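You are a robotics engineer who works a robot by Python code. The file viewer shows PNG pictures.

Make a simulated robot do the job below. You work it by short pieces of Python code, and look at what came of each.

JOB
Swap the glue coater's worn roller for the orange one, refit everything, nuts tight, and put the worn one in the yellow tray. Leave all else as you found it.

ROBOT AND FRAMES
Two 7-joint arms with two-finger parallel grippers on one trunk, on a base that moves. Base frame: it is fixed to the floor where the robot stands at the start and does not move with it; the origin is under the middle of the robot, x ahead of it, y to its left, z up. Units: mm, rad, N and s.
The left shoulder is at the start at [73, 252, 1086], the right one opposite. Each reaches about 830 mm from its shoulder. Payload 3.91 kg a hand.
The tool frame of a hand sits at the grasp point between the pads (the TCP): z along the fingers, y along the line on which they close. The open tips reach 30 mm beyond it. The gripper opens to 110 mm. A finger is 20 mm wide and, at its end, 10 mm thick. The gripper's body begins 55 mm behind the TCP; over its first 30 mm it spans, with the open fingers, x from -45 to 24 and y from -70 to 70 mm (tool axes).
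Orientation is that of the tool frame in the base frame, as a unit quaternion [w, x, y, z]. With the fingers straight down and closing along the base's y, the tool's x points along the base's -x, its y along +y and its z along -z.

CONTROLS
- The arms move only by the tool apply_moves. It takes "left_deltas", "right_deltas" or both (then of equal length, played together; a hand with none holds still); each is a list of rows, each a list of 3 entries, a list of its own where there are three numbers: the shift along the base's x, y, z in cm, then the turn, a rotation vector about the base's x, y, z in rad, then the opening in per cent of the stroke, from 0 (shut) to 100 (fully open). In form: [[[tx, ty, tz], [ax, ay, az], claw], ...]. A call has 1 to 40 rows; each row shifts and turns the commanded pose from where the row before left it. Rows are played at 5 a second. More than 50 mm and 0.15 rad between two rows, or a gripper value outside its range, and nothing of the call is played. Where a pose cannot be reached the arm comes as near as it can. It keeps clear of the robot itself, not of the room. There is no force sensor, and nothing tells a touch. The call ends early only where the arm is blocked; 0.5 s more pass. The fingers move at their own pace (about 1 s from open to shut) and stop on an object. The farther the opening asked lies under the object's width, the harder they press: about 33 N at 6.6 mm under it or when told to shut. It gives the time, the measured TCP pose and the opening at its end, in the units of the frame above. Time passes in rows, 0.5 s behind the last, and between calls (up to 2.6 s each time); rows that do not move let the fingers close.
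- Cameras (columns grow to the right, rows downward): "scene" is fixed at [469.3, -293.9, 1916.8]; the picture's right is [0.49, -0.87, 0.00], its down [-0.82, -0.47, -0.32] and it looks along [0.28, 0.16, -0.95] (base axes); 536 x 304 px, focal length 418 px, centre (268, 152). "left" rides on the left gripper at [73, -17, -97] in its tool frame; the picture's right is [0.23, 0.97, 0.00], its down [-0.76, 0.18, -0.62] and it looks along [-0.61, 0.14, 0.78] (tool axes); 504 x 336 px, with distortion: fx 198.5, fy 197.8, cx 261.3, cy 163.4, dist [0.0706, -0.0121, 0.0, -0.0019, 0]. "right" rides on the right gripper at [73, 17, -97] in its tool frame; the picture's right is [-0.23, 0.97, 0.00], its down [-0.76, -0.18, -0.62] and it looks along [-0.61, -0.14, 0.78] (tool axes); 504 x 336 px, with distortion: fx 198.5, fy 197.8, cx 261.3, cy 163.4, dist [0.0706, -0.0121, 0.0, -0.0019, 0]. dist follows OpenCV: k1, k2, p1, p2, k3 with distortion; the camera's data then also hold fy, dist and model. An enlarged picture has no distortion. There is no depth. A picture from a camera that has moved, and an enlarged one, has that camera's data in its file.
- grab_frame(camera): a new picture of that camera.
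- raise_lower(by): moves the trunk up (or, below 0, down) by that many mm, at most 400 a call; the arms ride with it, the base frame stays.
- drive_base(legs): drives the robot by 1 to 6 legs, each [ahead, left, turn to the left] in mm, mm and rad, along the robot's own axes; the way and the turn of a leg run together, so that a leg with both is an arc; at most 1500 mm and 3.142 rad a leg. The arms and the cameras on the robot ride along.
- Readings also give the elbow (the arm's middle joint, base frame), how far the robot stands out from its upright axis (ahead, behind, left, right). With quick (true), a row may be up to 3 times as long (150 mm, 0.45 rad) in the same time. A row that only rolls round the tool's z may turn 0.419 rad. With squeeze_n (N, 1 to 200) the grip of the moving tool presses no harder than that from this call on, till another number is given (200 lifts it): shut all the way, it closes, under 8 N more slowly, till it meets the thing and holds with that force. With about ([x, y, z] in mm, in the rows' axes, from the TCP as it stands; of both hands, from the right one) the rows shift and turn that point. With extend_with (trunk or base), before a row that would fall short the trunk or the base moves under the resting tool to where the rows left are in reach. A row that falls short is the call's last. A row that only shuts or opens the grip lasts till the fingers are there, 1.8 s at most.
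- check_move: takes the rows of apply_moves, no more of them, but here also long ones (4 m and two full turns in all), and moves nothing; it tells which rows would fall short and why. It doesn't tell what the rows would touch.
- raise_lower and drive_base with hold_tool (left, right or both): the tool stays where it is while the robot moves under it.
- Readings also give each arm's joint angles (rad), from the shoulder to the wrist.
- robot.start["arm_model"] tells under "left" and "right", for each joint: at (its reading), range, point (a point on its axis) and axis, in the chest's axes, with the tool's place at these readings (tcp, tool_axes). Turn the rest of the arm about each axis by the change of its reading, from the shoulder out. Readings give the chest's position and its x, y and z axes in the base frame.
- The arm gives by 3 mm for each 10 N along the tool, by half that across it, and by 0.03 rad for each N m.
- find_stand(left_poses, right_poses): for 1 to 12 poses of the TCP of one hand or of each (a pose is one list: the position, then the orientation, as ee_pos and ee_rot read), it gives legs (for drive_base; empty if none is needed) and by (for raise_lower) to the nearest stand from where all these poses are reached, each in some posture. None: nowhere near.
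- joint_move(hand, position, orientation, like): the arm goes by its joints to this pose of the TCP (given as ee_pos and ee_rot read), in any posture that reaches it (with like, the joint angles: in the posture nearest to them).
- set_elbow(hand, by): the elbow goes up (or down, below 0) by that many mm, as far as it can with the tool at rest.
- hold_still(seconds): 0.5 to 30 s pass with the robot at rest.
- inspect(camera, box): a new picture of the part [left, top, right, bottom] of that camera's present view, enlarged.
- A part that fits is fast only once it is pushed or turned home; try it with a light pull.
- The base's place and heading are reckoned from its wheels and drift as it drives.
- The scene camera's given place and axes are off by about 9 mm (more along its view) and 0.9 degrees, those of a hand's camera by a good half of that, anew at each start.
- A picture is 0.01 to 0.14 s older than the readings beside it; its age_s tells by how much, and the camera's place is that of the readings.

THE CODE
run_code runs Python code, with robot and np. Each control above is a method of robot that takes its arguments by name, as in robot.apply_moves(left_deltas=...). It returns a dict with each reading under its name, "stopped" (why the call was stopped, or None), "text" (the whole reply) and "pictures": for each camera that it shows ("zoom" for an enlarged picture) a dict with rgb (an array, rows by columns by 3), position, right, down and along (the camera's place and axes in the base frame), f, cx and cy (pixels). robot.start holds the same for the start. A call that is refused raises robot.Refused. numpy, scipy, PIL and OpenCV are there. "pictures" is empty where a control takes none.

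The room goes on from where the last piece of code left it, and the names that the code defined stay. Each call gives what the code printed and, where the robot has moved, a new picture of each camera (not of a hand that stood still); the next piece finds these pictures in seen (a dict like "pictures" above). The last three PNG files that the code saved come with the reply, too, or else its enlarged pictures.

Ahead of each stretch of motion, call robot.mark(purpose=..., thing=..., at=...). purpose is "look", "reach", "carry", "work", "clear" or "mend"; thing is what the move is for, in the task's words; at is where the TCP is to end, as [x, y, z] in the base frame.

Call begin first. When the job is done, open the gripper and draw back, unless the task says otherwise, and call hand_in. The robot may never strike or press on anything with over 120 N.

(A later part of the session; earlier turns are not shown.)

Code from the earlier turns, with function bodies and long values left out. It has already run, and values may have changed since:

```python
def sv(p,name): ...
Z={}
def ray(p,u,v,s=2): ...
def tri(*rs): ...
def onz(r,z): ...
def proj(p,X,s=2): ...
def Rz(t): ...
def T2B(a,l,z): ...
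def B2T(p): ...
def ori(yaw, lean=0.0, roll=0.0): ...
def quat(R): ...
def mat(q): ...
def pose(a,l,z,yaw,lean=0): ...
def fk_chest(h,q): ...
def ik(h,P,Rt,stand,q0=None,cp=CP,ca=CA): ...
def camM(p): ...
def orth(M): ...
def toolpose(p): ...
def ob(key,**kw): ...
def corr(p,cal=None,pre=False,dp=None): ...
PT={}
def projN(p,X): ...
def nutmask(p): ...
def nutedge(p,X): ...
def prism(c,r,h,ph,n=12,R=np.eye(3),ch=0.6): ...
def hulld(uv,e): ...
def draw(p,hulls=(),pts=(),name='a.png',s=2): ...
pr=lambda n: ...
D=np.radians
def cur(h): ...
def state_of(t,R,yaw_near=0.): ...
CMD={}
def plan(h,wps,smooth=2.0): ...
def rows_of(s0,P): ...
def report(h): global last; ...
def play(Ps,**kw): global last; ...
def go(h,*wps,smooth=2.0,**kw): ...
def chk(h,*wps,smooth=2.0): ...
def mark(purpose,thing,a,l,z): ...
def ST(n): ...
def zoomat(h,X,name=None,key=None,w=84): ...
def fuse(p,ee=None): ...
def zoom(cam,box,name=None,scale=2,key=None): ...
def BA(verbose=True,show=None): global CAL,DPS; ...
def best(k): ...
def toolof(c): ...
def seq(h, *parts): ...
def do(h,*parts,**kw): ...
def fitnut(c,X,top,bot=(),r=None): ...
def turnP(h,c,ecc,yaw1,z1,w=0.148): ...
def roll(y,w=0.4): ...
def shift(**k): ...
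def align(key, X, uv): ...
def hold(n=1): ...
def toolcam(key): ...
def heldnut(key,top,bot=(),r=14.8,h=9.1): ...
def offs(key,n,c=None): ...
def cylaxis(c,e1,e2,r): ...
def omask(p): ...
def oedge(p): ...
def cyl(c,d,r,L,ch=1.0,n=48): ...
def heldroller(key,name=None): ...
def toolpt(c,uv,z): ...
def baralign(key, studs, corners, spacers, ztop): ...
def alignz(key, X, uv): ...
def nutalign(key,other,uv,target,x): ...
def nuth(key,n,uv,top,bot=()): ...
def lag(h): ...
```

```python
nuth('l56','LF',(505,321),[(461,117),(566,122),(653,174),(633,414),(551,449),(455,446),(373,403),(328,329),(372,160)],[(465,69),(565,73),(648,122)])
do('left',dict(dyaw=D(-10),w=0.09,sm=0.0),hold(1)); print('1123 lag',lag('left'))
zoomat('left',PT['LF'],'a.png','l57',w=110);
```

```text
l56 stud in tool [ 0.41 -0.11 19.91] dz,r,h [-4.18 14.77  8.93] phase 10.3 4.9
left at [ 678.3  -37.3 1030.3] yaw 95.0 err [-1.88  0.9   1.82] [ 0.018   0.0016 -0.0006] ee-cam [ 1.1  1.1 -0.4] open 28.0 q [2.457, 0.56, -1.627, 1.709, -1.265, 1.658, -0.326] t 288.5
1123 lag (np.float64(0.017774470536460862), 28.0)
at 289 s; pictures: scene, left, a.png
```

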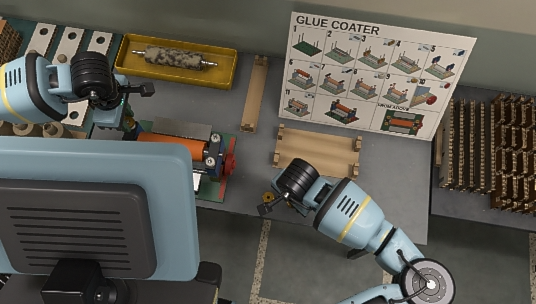

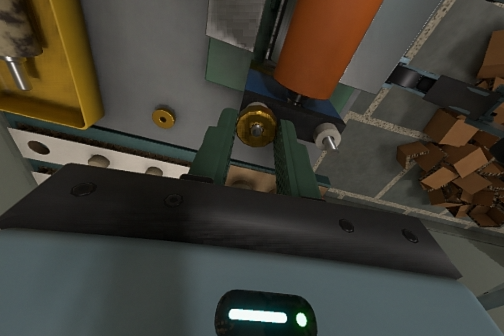

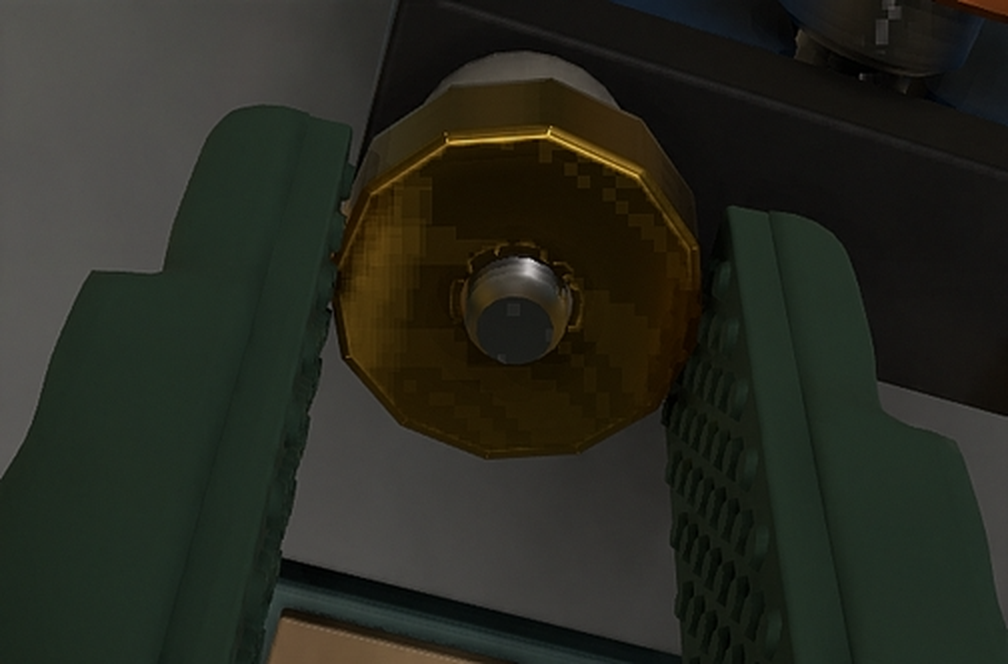

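```python
nuth('l57','LF',(515,329),[(445,133),(550,127),(643,172),(698,249),(656,408),(581,455),(487,460),(401,426),(344,359),(334,274),(367,191)],[(449,84),(551,79),(639,120)])
mark('clear','far left nut',794,65.2,886)
do('left',('op',39),hold(1))
zoomat('left',PT['LF'],'a.png','l58',w=110)
wl=[dict(z=1052,v=15),dict(a=740,l=15,z=1040,yaw=D(140)),dict(a=794,l=65.2,z=945,yaw=D(182)),dict(z=886,v=18)]
mark('reach','near left nut',794,65.2,886)
go('left',*wl)
zoomat('left',T2B(793.4,66.8,860),'b.png','l59',w=110);
```

```text
l57 stud in tool [ 0.53 -0.05 20.58] dz,r,h [-3.8  14.81  9.29] phase 7.4 6.1
left at [ 676.8  -38.2 1028.5] yaw 93.8 err [-3.37 -0.03 -0.02] [-0.003   0.0035 -0.0006] ee-cam [0.9 1.7 0.8] open 39.0 q [2.454, 0.559, -1.625, 1.712, -1.267, 1.656, -0.342] t 289.3
left at [792.5  66.  887.8] yaw 182.1 err [-1.48  0.82  1.81] [ 0.0013  0.0029 -0.0013] ee-cam [-0.6 -0.1 -2. ] open 39.0 q [2.29, 0.581, -1.895, 1.316, -1.367, 1.389, 0.731] t 293.4
at 293 s; pictures: scene, left, a.png, b.png
```

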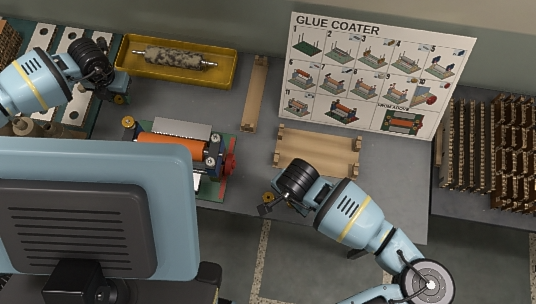

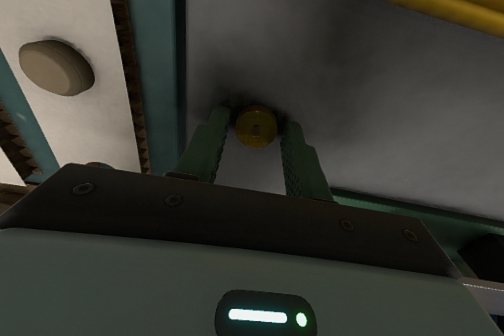

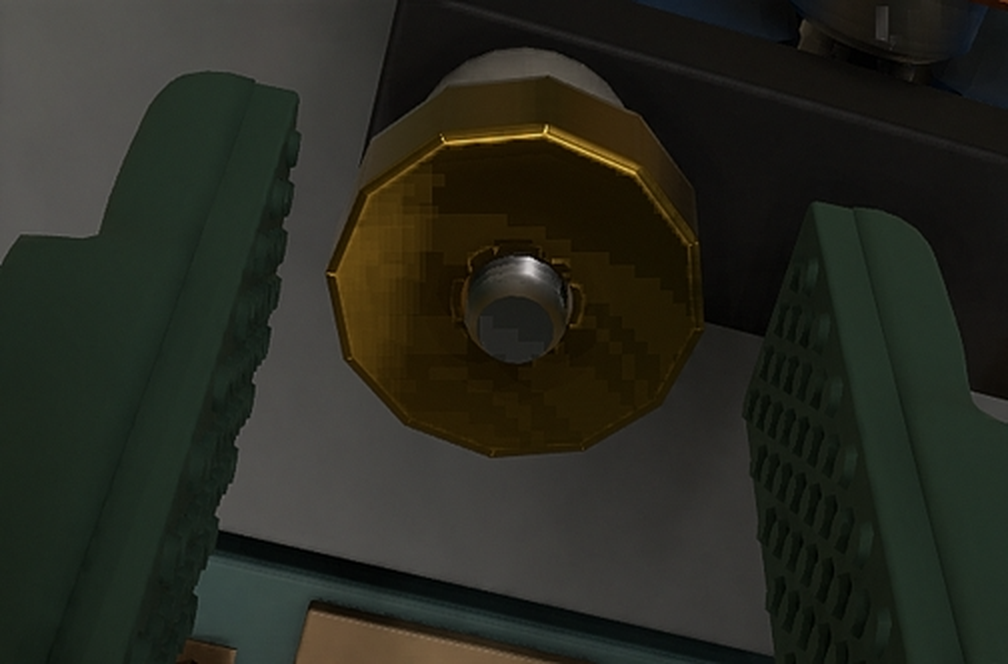

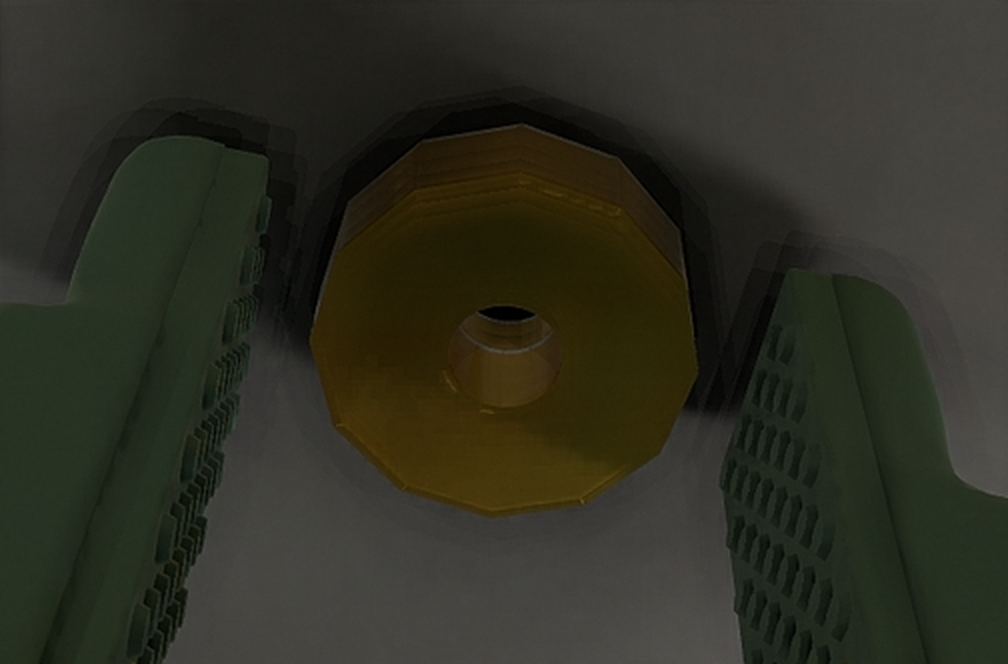

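```python
nuth('l58','LF',(516,328),[(440,134),(546,124),(640,168),(698,242),(703,329),(662,403),(586,450),(491,457),(405,425),(345,360),(328,274),(360,192)],[(446,84),(547,76),(636,115)])
x=heldnut('l59',[(521,172),(619,204),(686,281),(699,371),(662,452),(586,503),(493,517),(403,489),(336,425),(310,340),(418,186)],[(523,124),(616,155),(680,226),(422,139),(349,199)])
def centre(h,key,x,ztop=22.5,znut=864.2):
    # level shift that puts the nut on the tool axis; depth blended from size and from the table height
    ct=toolcam(key); t,R=toolof(corr(Z[key])); zz=0.5*(x[2]+t[2]-znut)
    o=ct['position']; X=o+(x[:3]-o)*(zz-o[2])/(x[2]-o[2]); d=B2T(R@np.r_[X[:2],0]); print('nut in tool',X.round(2))
    return dict(da=float(d[0]),dl=float(d[1]),dz=float(ztop-zz))
do('left',shift(**centre('left','l59',x)),hold(1),('op',0),hold(1))
wl=[dict(dz=15,v=8),dict(z=960),dict(a=720,l=30,z=1068,yaw=D(225)),dict(a=620.2,l=-38.6,z=1070,yaw=D(272)),dict(z=1049,v=12)]
mark('carry','near left nut',620.2,-38.6,1032)
go('left',*wl)
p=zoomat('left',T2B(619.2,-38,1020),'a.png','l60',w=110)
p=zoom('left',[200,70,370,170],'b.png',key='l61'); print({n:proj(corr(p),PT[n]).round().tolist() for n in ('LF','LN')})
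```

```text
l58 stud in tool [-0.38 -1.12 19.11] dz,r,h [-3.94 14.84  9.  ] phase 7.5 3.1
nut top centre in tool [ 1.4  -0.33 22.57] phase 22.2 3.2
nut in tool [ 1.39 -0.33 22.59]
left at [793.8  66.3 885.5] yaw 182.0 err [-1.63  0.73 -0.4 ] [ 0.0008  0.0016 -0.0011] ee-cam [ 1.1 -0.2  1.8] open 26.8 q [2.288, 0.576, -1.894, 1.304, -1.367, 1.391, 0.724] t 294.5
left at [ 618.2  -37.8 1049.6] yaw 272.1 err [-1.99  0.84  0.59] [ 0.0019 -0.0047  0.0016] ee-cam [ 0.4 -0.3 -0.3] open 26.8 q [2.707, 0.602, -1.829, 1.913, -1.073, 1.508, 2.84] t 298.8
{'LF': [777.0, 437.0], 'LN': [346.0, 335.0]}
at 299 s; pictures: scene, left, a.png, b.png
```

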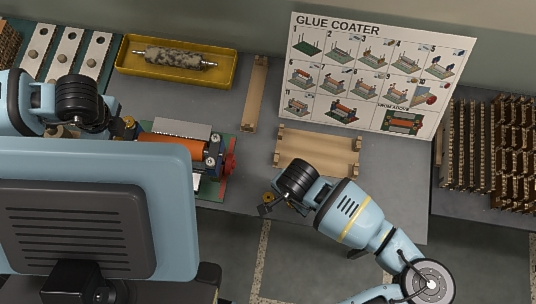

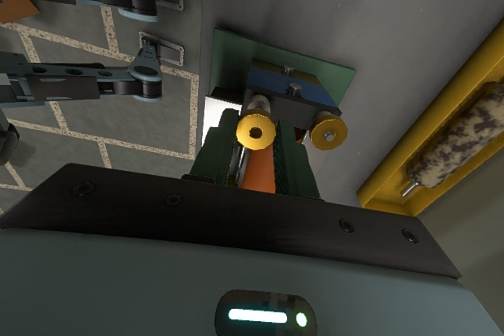

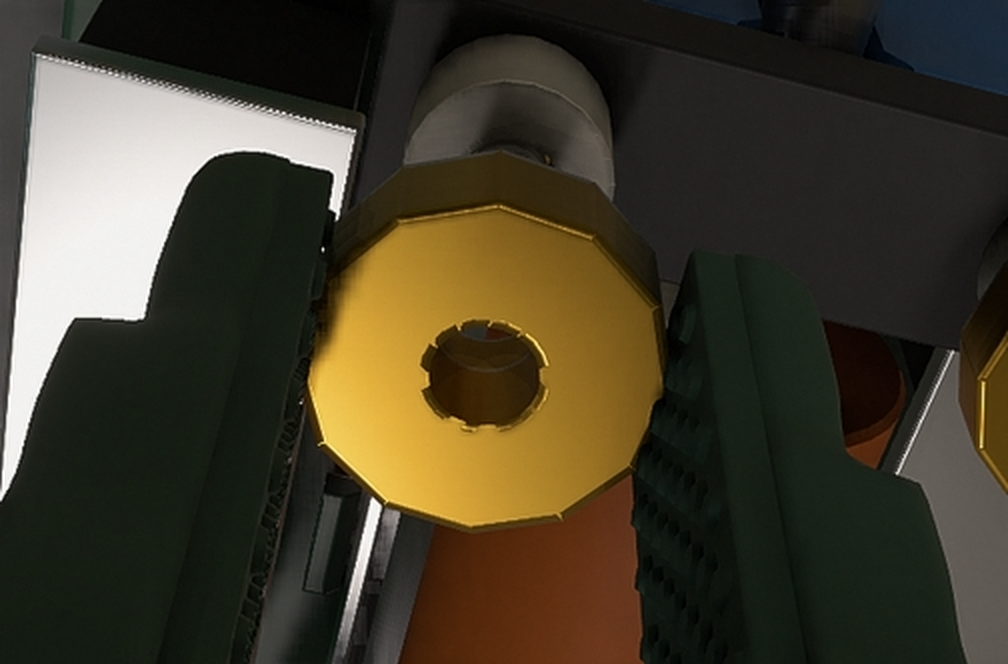

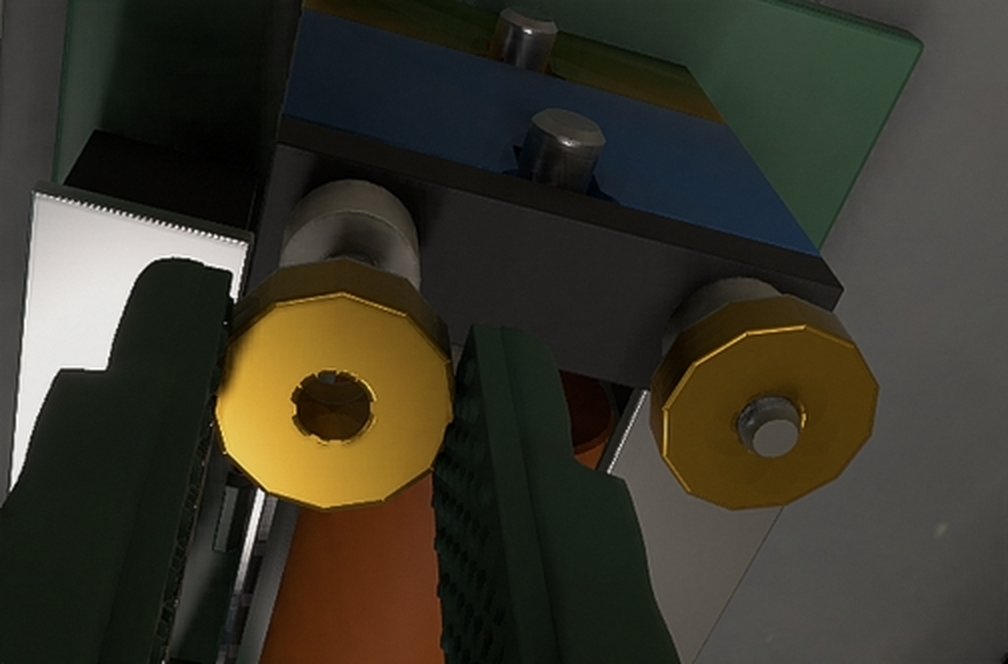

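```python
x=heldnut('l60',[(499,205),(595,235),(659,308),(635,470),(563,521),(472,533),(384,505),(319,444),(397,218)],[(500,150),(591,182),(655,251),(404,166)])
d,off=nutalign('l61','LF',(775,438),'LN',x)
assert np.abs(d[:2]).max()<2.5
zc=CMD['left'][2]+d[2]-13.0-1.6
go('left',dict(da=d[0],dl=d[1]-0.2,dz=-1.5,n=1),dict(dz=-1,n=1),dict(z=zc,v=3.5))
p=zoomat('left',PT['LN'],'a.png','l62',w=110); print(proj(corr(p),PT['LN']))
```

```text
nut top centre in tool [-1.3  -0.05 23.04] phase 22.3 3.4
tool [ 618.59  -37.66 1049.44] cmd [ 620.2  -38.6 1049. ] nut bottom [ 618.42  -38.95 1013.41] move [ 0.76  1.08 -3.74]
left at [ 618.2  -35.8 1032.6] yaw 272.0 err [-2.73  1.88  1.98] [ 0.0002 -0.003   0.0041] ee-cam [ 1.5 -0.6 -0. ] open 26.8 q [2.681, 0.606, -1.845, 1.934, -1.107, 1.482, 2.85] t 300.8
[494.84558973 326.3541467 ]
at 301 s; pictures: scene, left, a.png
```

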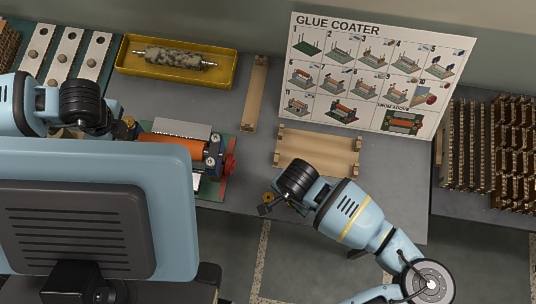

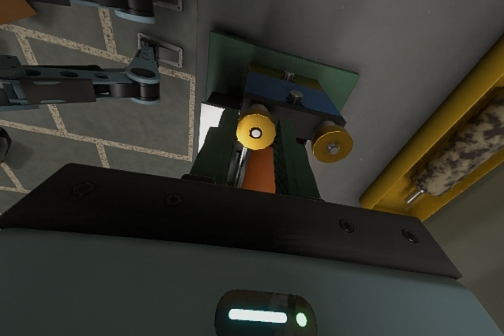

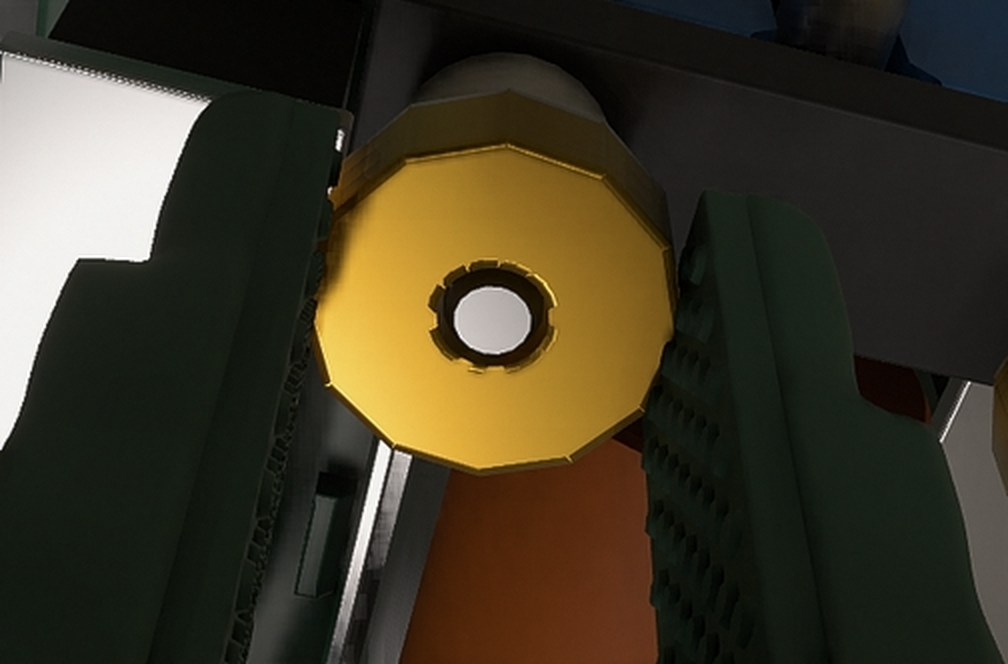

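```python
SA,SL=620.8,-38.9
mark('work','near left nut',SA,SL,1029)
play({'left':turnP('left',(SA,SL),-1.3,D(-43),CMD['left'][2]-0.6)})
zoomat('left',PT['LN'],'a.png','l63',w=110);
```

```text
left at [ 617.9  -36.5 1031.3] yaw -43.2 err [-1.92  1.46  1.24] [-0.0038 -0.0008 -0.0013] ee-cam [1.4 0.  0.1] open 26.8 q [2.299, 0.618, -1.367, 1.939, -1.306, 1.803, -2.525] t 308.8
at 309 s; pictures: scene, left, a.png
```

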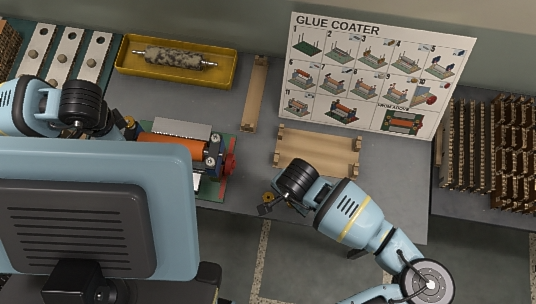

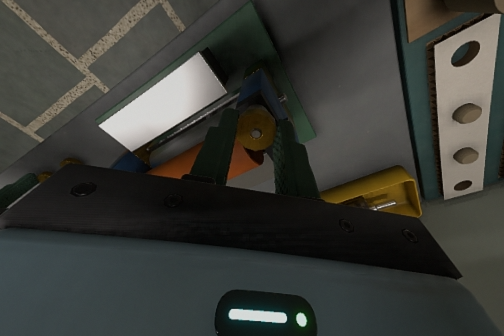

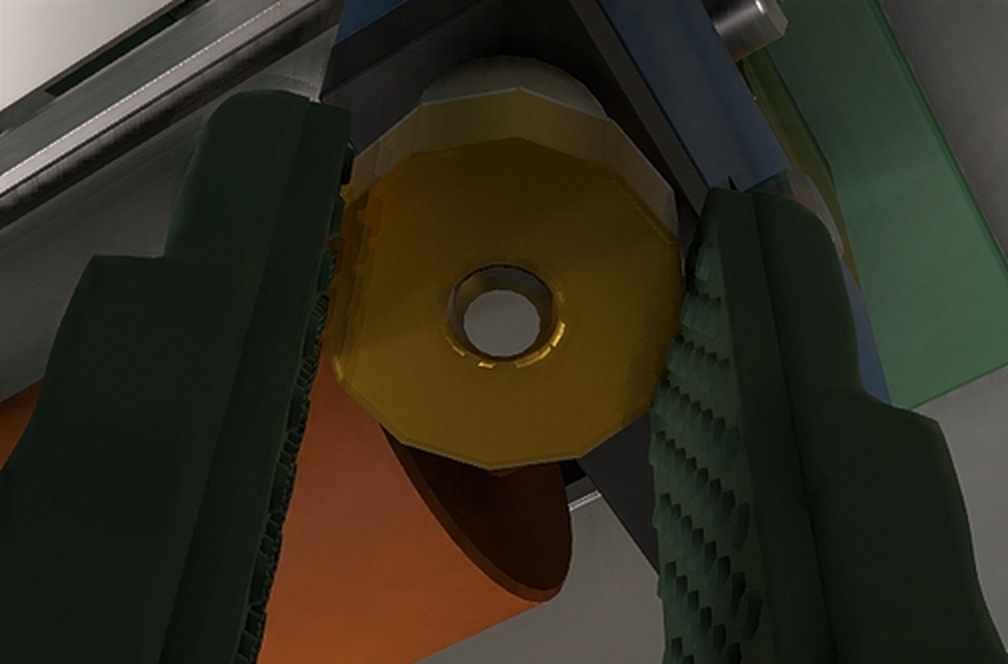

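```python
nuth('l63','LN',(501,323),[(518,137),(614,168),(681,241),(655,407),(584,459),(493,471),(403,443),(337,382),(417,150)],[(520,87),(611,118),(674,188),(424,102)])
SA,SL=620.6,-38.9
do('left',('op',39),shift(a=SA,l=SL,z=1030.8),roll(272),hold(1),('op',0),shift(dz=-0.8),roll(-43,0.33))
do('left',('op',39),shift(z=1029.7),roll(272),hold(1),('op',0),shift(dz=-0.8),roll(-43,0.33))
do('left',('op',39),shift(z=1028.8),roll(272),hold(1),('op',0),shift(dz=-0.4),[dict(yaw=D(135),w=0.3,sm=1.0),dict(yaw=D(107),w=0.09)],hold(1))
print('total',945+272-107,'lag',lag('left'))
zoomat('left',PT['LN'],'a.png','l64',w=110);
```

```text
l63 stud in tool [-1.22 -0.13 21.7 ] dz,r,h [-1.43 14.99  8.98] phase 24.5 4.4
left at [ 620.3  -37.9 1031.4] yaw -43.0 err [-0.35  0.98  1.41] [-0.0007  0.0029 -0.0007] ee-cam [-0.7 -0.3  0.1] open 26.8 q [2.321, 0.621, -1.408, 1.937, -1.302, 1.77, -2.531] t 317.6
left at [ 618.8  -37.6 1030.6] yaw -43.0 err [-1.78  1.26  1.68] [-0.0009 -0.0014  0.0007] ee-cam [ 0.4 -1.  -1.3] open 26.8 q [2.285, 0.616, -1.379, 1.943, -1.321, 1.791, -2.524] t 326.3
left at [ 619.3  -37.7 1028.8] yaw 108.0 err [-1.31  1.21  0.39] [ 0.0183  0.0001 -0.0002] ee-cam [-0.3 -0.3  0.6] open 26.8 q [2.44, 0.632, -1.562, 1.941, -1.243, 1.665, 0.072] t 334.2
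total 1110 lag (np.float64(0.018281872638246988), 26.8)
at 334 s; pictures: scene, left, a.png
```

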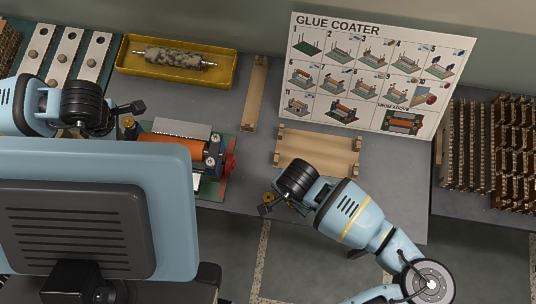

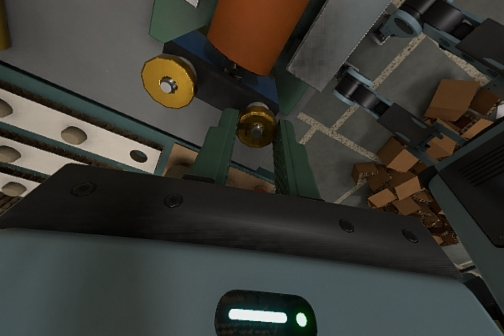

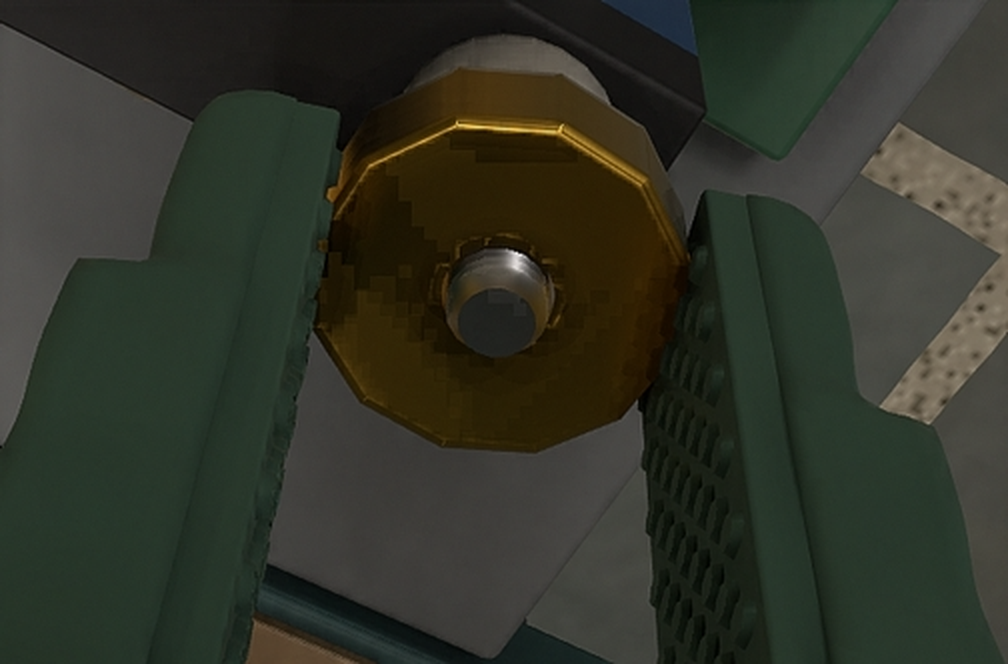

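```python
def finish(h,o0,first=14,step=8,maxn=4):
    for i in range(maxn):
        do(h,dict(dyaw=D(-(first if i==0 else step)),w=0.09,sm=0.0),hold(1)); lg,o=lag(h); print('lag',round(lg,4),o)
        if o>o0+0.45: break
finish('left',26.8)
zoomat('left',PT['LN'],'a.png','l65',w=110);
```

```text
left at [ 619.5  -37.5 1030.9] yaw 94.1 err [-1.09  1.42  2.5 ] [ 0.0195 -0.0037  0.0045] ee-cam [-0.4 -1.1 -1.6] open 27.6 q [2.447, 0.628, -1.559, 1.937, -1.237, 1.672, -0.169] t 335.2
lag 0.0192 27.6
at 335 s; pictures: scene, left, a.png
```

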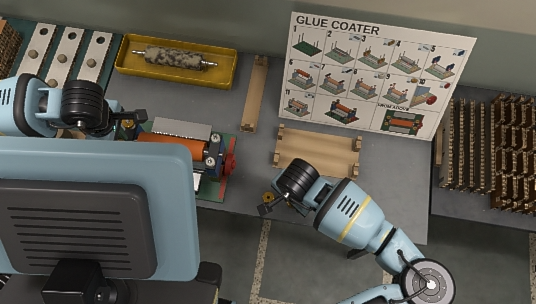

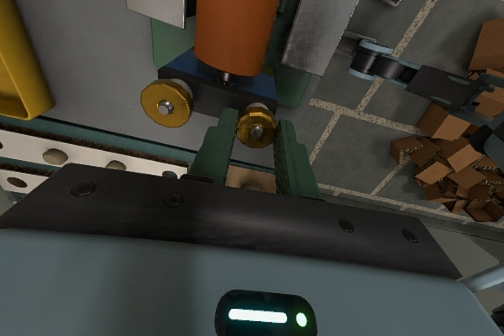

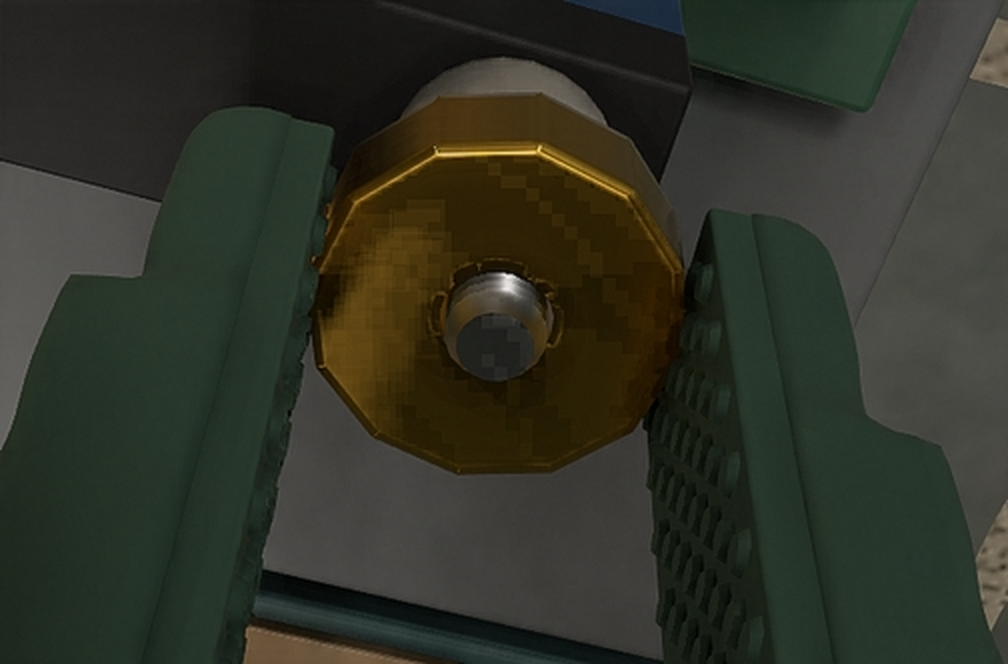

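```python
nuth('l65','LN',(496,346),[(435,146),(541,144),(632,191),(684,272),(633,428),(553,471),(458,475),(373,436),(318,366),(355,199)],[(440,96),(541,93),(628,139)])
x=heldnut('r42',[(491,199),(592,213),(666,269),(695,346),(678,420),(615,478),(528,505),(438,493),(365,449),(330,376),(339,299),(398,233)],[(492,145),(586,159),(659,211),(401,178),(346,240)])
mark('clear','near left nut',590,45,1130)
play({'left':seq('left',hold(2),('op',39),hold(1)),'right':seq('right',shift(**centre('right','r42',x)),hold(1),('op',0),hold(1))})
wl=[dict(z=1055,v=15),dict(a=590,l=45,z=1130,op=80)]
wr=[dict(dz=15,v=8),dict(z=960),dict(a=640,l=-345,z=1068,yaw=D(10)),dict(a=681.0,l=-246.5,z=1070,yaw=D(56)),dict(z=1050,v=12)]
chk('left',*wl); chk('right',*wr)
mark('carry','far right nut',681,-246.5,1033)
play({'left':plan('left',wl),'right':plan('right',wr)})
p=zoomat('right',T2B(680.2,-247.2,1020),'a.png','r43',w=110)
p=zoomat('right',PT['RN'],'b.png','r44',w=110); print({n:proj(corr(p),PT[n]).round().tolist() for n in ('RF','RN')})
```

```text
l65 stud in tool [-0.37  0.1  20.26] dz,r,h [-4.02 14.84  9.13] phase 3.5 5.6
nut top centre in tool [-0.36 -0.79 22.37] phase 7.6 3.6
nut in tool [-0.75 -0.89 22.99]
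left at [ 620.1  -38.3 1030.2] yaw 92.9 err [-0.52  0.64  1.79] [-0.0016 -0.0028  0.0032] ee-cam [-0.9 -0.3 -0.8] open 38.9 q [2.445, 0.628, -1.555, 1.937, -1.237, 1.674, -0.19] t 336.2
right at [ 588.  -453.4  886.8] yaw -34.0 err [-1.06  0.81  0.01] [ 0.0005  0.0015 -0.0027] ee-cam [ 0.4 -0.8 -0.2] open 27.1 q [2.208, 1.115, -1.714, 2.208, -1.571, 1.503, -1.464] t 336.2
7 every row is in reach
19 every row is in reach
left at [ 587.8   45.4 1131.1] yaw 93.0 err [-2.21  0.38  1.09] [-0.0002  0.0053 -0.0028] ee-cam [ 1.5 -0.1  0.6] open 79.6 q [2.599, 0.827, -1.419, 1.923, -1.059, 1.909, -0.305] t 340.3
right at [ 680.9 -246.7 1050.6] yaw 55.9 err [-0.13 -0.21  0.6 ] [-0.0016  0.0044 -0.0007] ee-cam [-0.2 -0.7 -1.4] open 27.1 q [2.36, 0.38, -1.443, 1.587, -1.333, 1.78, -2.875] t 340.3
{'RF': [-67.0, 893.0], 'RN': [509.0, 336.0]}
at 340 s; pictures: scene, right, left, a.png, b.png
```

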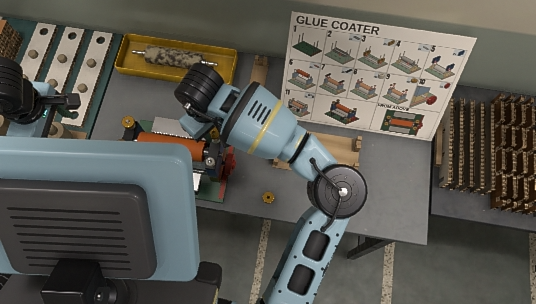

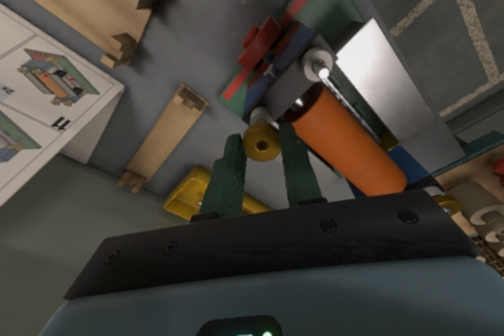

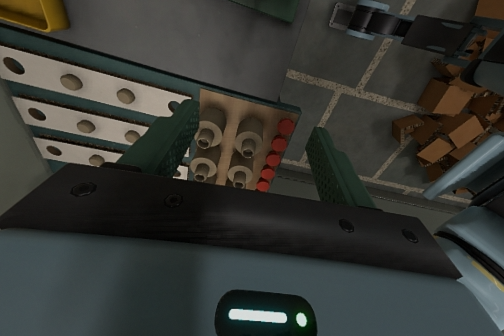

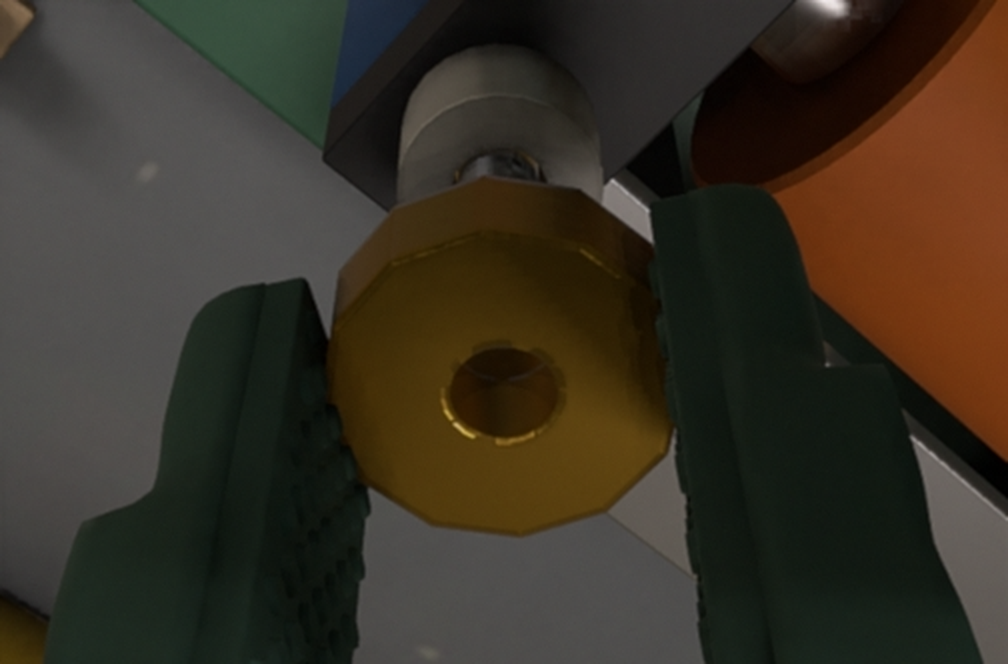

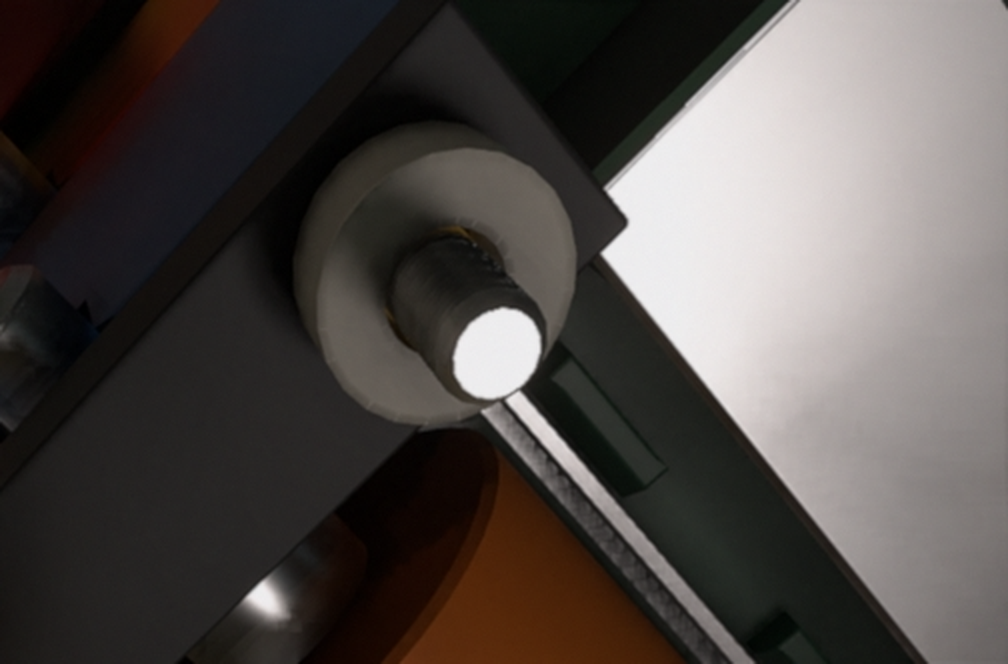

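```python
x=heldnut('r43',[(485,229),(583,245),(668,452),(609,510),(522,536),(433,524),(333,334),(392,261)],[(487,176),(581,191),(395,208),(340,270)])
d,off=nutalign('r44','RN',(497,353),'RF',x)
assert np.abs(d[:2]).max()<2.5
zc=CMD['right'][2]+d[2]-13.0-1.6
go('right',dict(da=d[0],dl=d[1],dz=-1.5,n=1),dict(dz=-1,n=1),dict(z=zc,v=3.5))
p=zoomat('right',PT['RF'],'a.png','r45',w=110); print(proj(corr(p),PT['RF']))
```

```text
nut top centre in tool [-0.56  0.1  23.04] phase 7.4 4.6
tool [ 679.48 -247.34 1049.9 ] cmd [ 681.  -246.5 1050. ] nut bottom [ 679.85 -246.81 1013.87] move [ 0.36 -0.37 -4.08]
right at [ 679.2 -246.9 1033.8] yaw 55.9 err [-2.17 -0.02  2.46] [-0.002  0.005  0.002] ee-cam [ 0.5 -1.3 -1.6] open 27.1 q [2.33, 0.393, -1.456, 1.611, -1.358, 1.756, -2.869] t 342.3
[507.88018984 335.96939162]
at 342 s; pictures: scene, right, a.png
```

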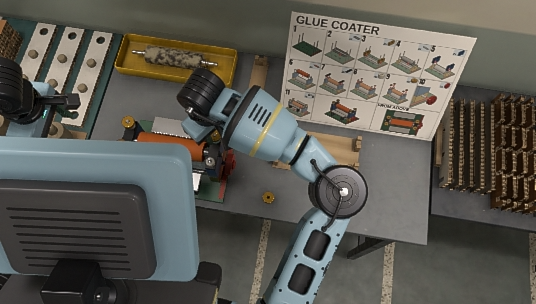

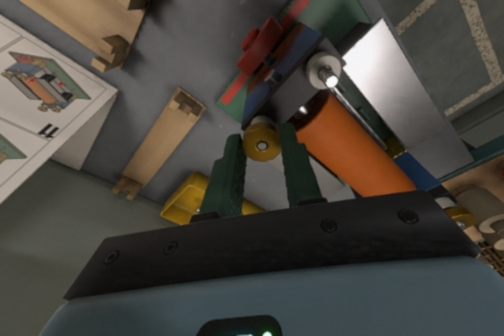

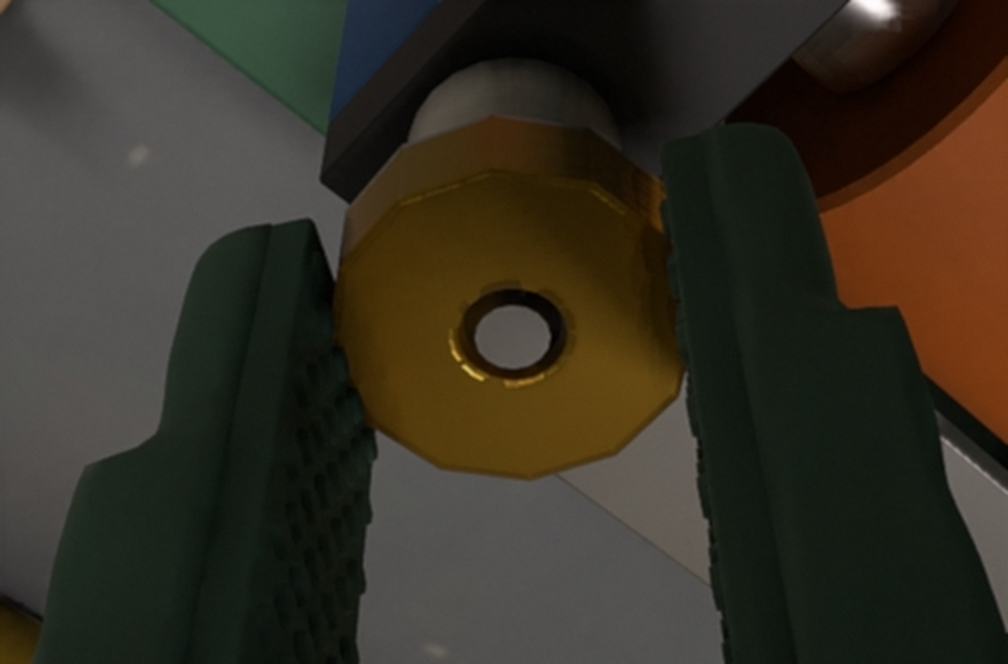

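```python
SA,SL=681.5,-246.5
mark('work','far right nut',SA,SL,1029)
do('right',shift(a=SA,l=SL,dz=-0.5),roll(-259,0.33))
p=zoomat('right',PT['RF'],'a.png','r46',w=110)
```

```text
right at [ 680.4 -247.1 1032.2] yaw -259.2 err [-1.09 -0.63  1.37] [-0.0028  0.0028  0.0011] ee-cam [-0.1 -0.7 -1.5] open 27.1 q [2.714, 0.335, -1.986, 1.613, -1.0, 1.384, 2.478] t 346.5
at 346 s; pictures: scene, right, a.png
```

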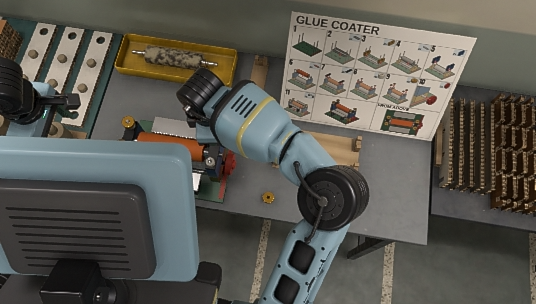

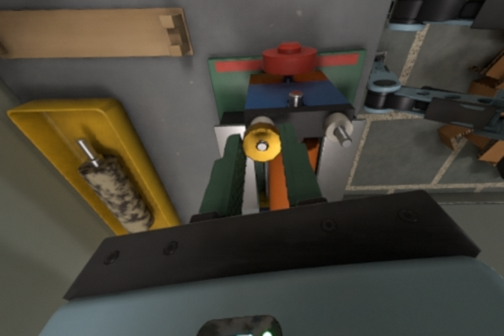

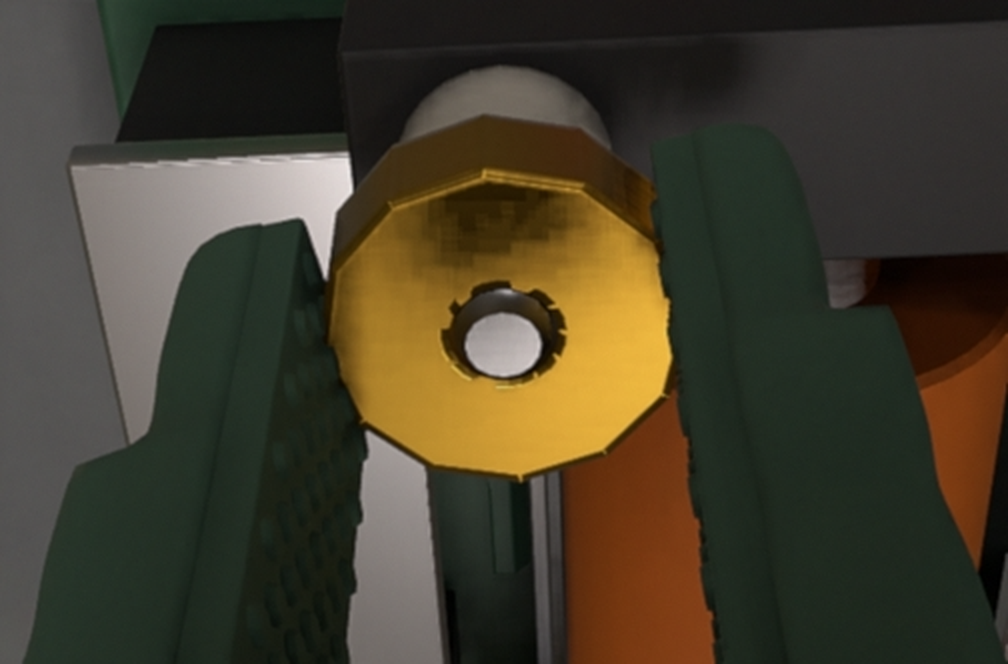

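```python
nuth('r46','RF',(503,344),[(484,168),(584,183),(670,394),(607,454),(520,481),(428,468),(358,424),(329,342),(334,271),(389,203)],[(485,115),(580,128),(393,146),(337,213)])
do('right',('op',39),shift(z=1031.6),roll(56),hold(1),('op',0),shift(dz=-0.8),roll(-259,0.33))
do('right',('op',39),shift(z=1030.5),roll(56),hold(1),('op',0),shift(dz=-0.8),roll(-259,0.33))
do('right',('op',39),shift(z=1029.6),roll(56),hold(1),('op',0),shift(dz=-0.4),[dict(yaw=D(-81),w=0.3,sm=1.0),dict(yaw=D(-120),w=0.09)],hold(1))
lg,o=lag('right'); print('total',945+56+120,'lag',lg,o)
zoomat('right',PT['RF'],'a.png','r47',w=110);
```

```text
r46 stud in tool [-4.100e-01  2.000e-02  2.156e+01] dz,r,h [-1.49 14.74  8.87] phase 3.2 8.5
right at [ 679.8 -247.1 1031. ] yaw -259.1 err [-1.65 -0.6   0.22] [-0.002   0.0006  0.0003] ee-cam [ 0.8 -0.3 -1.1] open 27.1 q [2.707, 0.337, -1.977, 1.611, -1.009, 1.391, 2.485] t 355.2
right at [ 679.9 -248.6 1028.9] yaw -259.2 err [-1.64 -2.15 -0.76] [-0.0036  0.0022 -0.0023] ee-cam [ 1.2  0.  -0.2] open 27.1 q [2.698, 0.342, -1.967, 1.616, -1.021, 1.396, 2.494] t 363.9
right at [ 680.4 -247.8 1030.2] yaw -118.8 err [-1.11 -1.32  1.04] [ 0.0208 -0.0001  0.003 ] ee-cam [-0.6  0.2 -1.8] open 27.6 q [2.464, 0.394, -1.651, 1.618, -1.241, 1.613, 0.145] t 372.2
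total 1121 lag 0.021228752819479002 27.6
at 372 s; pictures: scene, right, a.png
```

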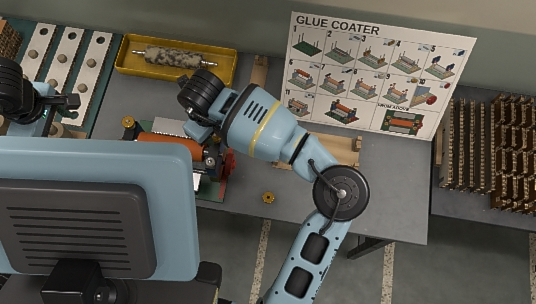

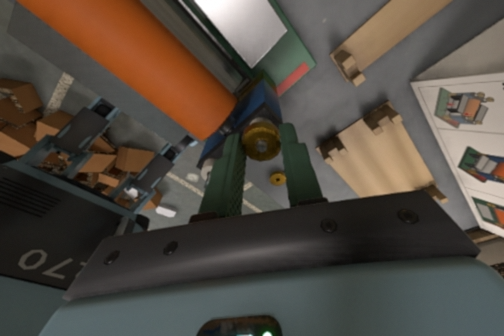

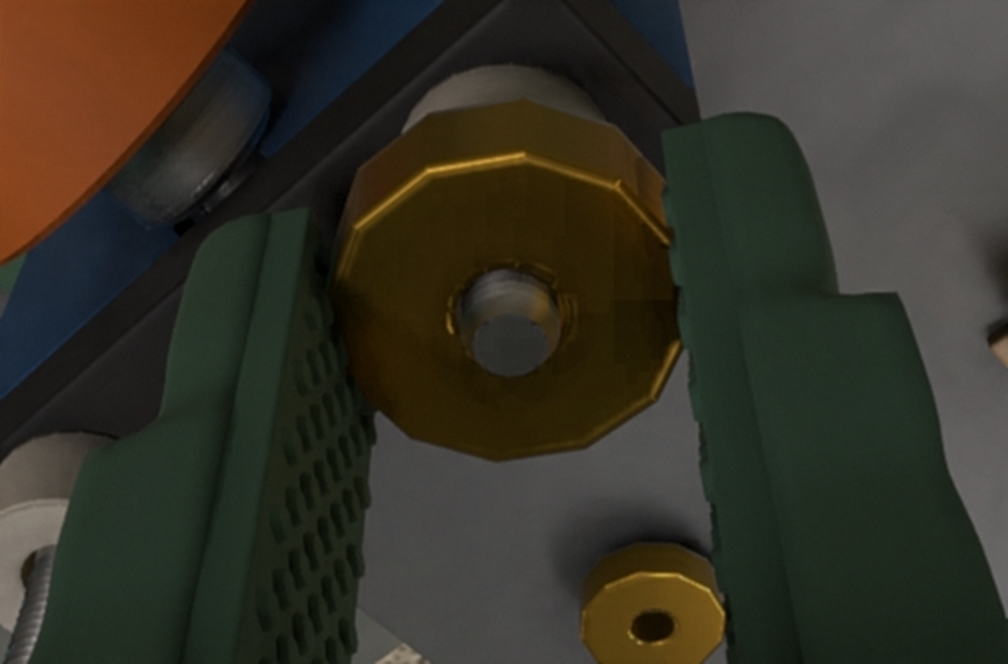

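```python
nuth('r47','RF',(510,345),[(525,152),(620,180),(682,342),(656,401),(588,449),(499,462),(413,440),(354,224),(426,168)],[(525,100),(615,126),(430,116),(360,168)])
mark('clear','far right nut',590.3,-389.7,887)
do('right',('op',39),hold(1))
wr=[dict(z=1052,v=15),dict(a=635,l=-330,z=1040,yaw=D(-70)),dict(a=590.3,l=-389.7,z=945,yaw=D(-22)),dict(z=887,v=18)]
mark('reach','near right nut',590.3,-389.7,887)
go('right',*wr)
zoomat('right',T2B(589.4,-389.4,860),'a.png','r48',w=110);
```

```text
r47 stud in tool [-0.12 -0.12 19.12] dz,r,h [-3.94 14.85  9.28] phase 13.1 11.9
right at [ 679.4 -247.8 1029.4] yaw -119.9 err [-2.06 -1.35  0.16] [0.001  0.0011 0.0034] ee-cam [ 0.4  0.1 -1.1] open 39.5 q [2.464, 0.394, -1.653, 1.616, -1.239, 1.611, 0.164] t 373.0
right at [ 588.1 -389.9  888. ] yaw -22.1 err [-2.22 -0.22  1.03] [-0.0011 -0.0007  0.003 ] ee-cam [-0.  -1.9 -1.4] open 39.5 q [2.14, 0.937, -1.642, 2.204, -1.581, 1.52, -1.491] t 377.1
at 377 s; pictures: scene, right, a.png
```

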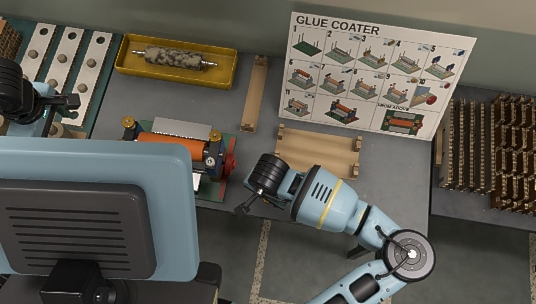

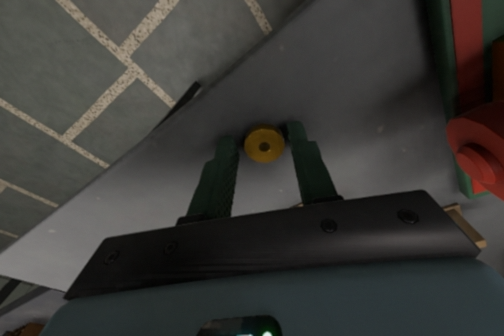

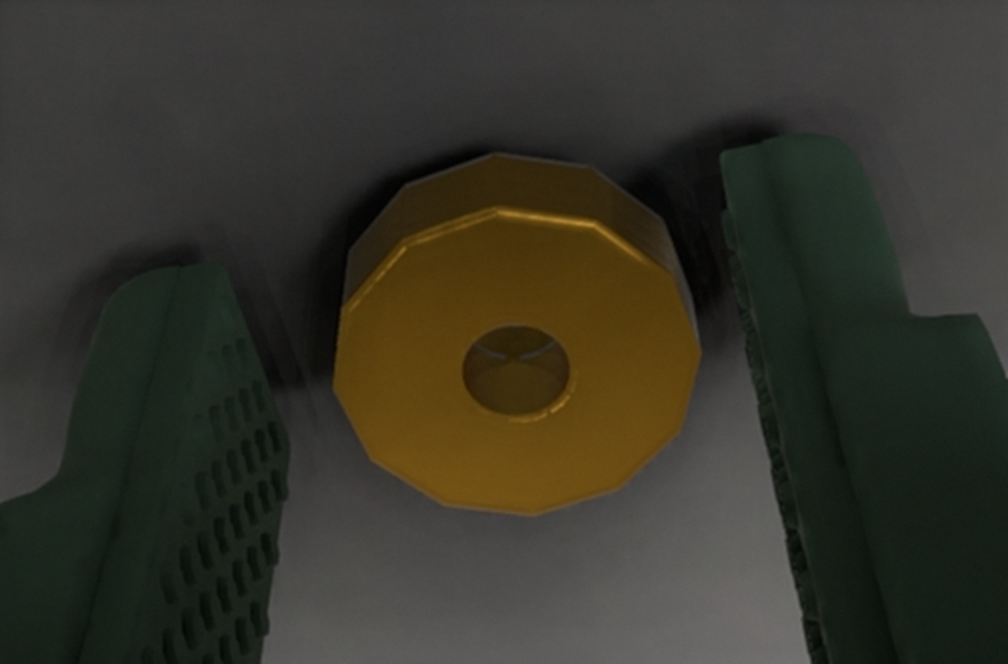

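```python
x=heldnut('r48',[(498,206),(599,220),(674,279),(702,354),(683,432),(621,489),(535,516),(443,505),(369,461),(332,388),(342,309),(402,241)],[(497,152),(592,166),(665,220),(406,184),(348,250)])
do('right',shift(**centre('right','r48',x)),hold(1),('op',0),hold(1))
wr=[dict(dz=15,v=8),dict(z=960),dict(a=605,l=-330,z=1068,yaw=D(20)),dict(a=621.6,l=-246.8,z=1070,yaw=D(62)),dict(z=1050,v=12)]
chk('right',*wr)
mark('carry','near right nut',621.6,-246.8,1033)
go('right',*wr)
p=zoomat('right',T2B(620.3,-247.6,1020),'a.png','r49',w=110)
p=zoomat('right',PT['RF'],'b.png','r50',w=110); print({n:proj(corr(p),PT[n]).round().tolist() for n in ('RF','RN')})
```

```text
nut top centre in tool [-1.28  1.65 22.11] phase 7.3 2.4
nut in tool [-1.61  1.58 22.61]
right at [ 590.7 -390.3  887.1] yaw -22.1 err [-1.69 -1.49  0.2 ] [-0.0018  0.0005  0.0032] ee-cam [-0.6  0.5 -1.6] open 27.0 q [2.136, 0.93, -1.642, 2.194, -1.585, 1.518, -1.494] t 378.3
18 every row is in reach
right at [ 621.9 -247.3 1049. ] yaw 61.9 err [ 0.31 -0.51 -1.01] [-0.0024 -0.0028  0.0005] ee-cam [-0.4 -0.4 -0.1] open 27.0 q [2.372, 0.443, -1.421, 1.815, -1.267, 1.761, -2.803] t 382.2
{'RF': [493.0, 336.0], 'RN': [939.0, -17.0]}
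at 382 s; pictures: scene, right, a.png, b.png
```

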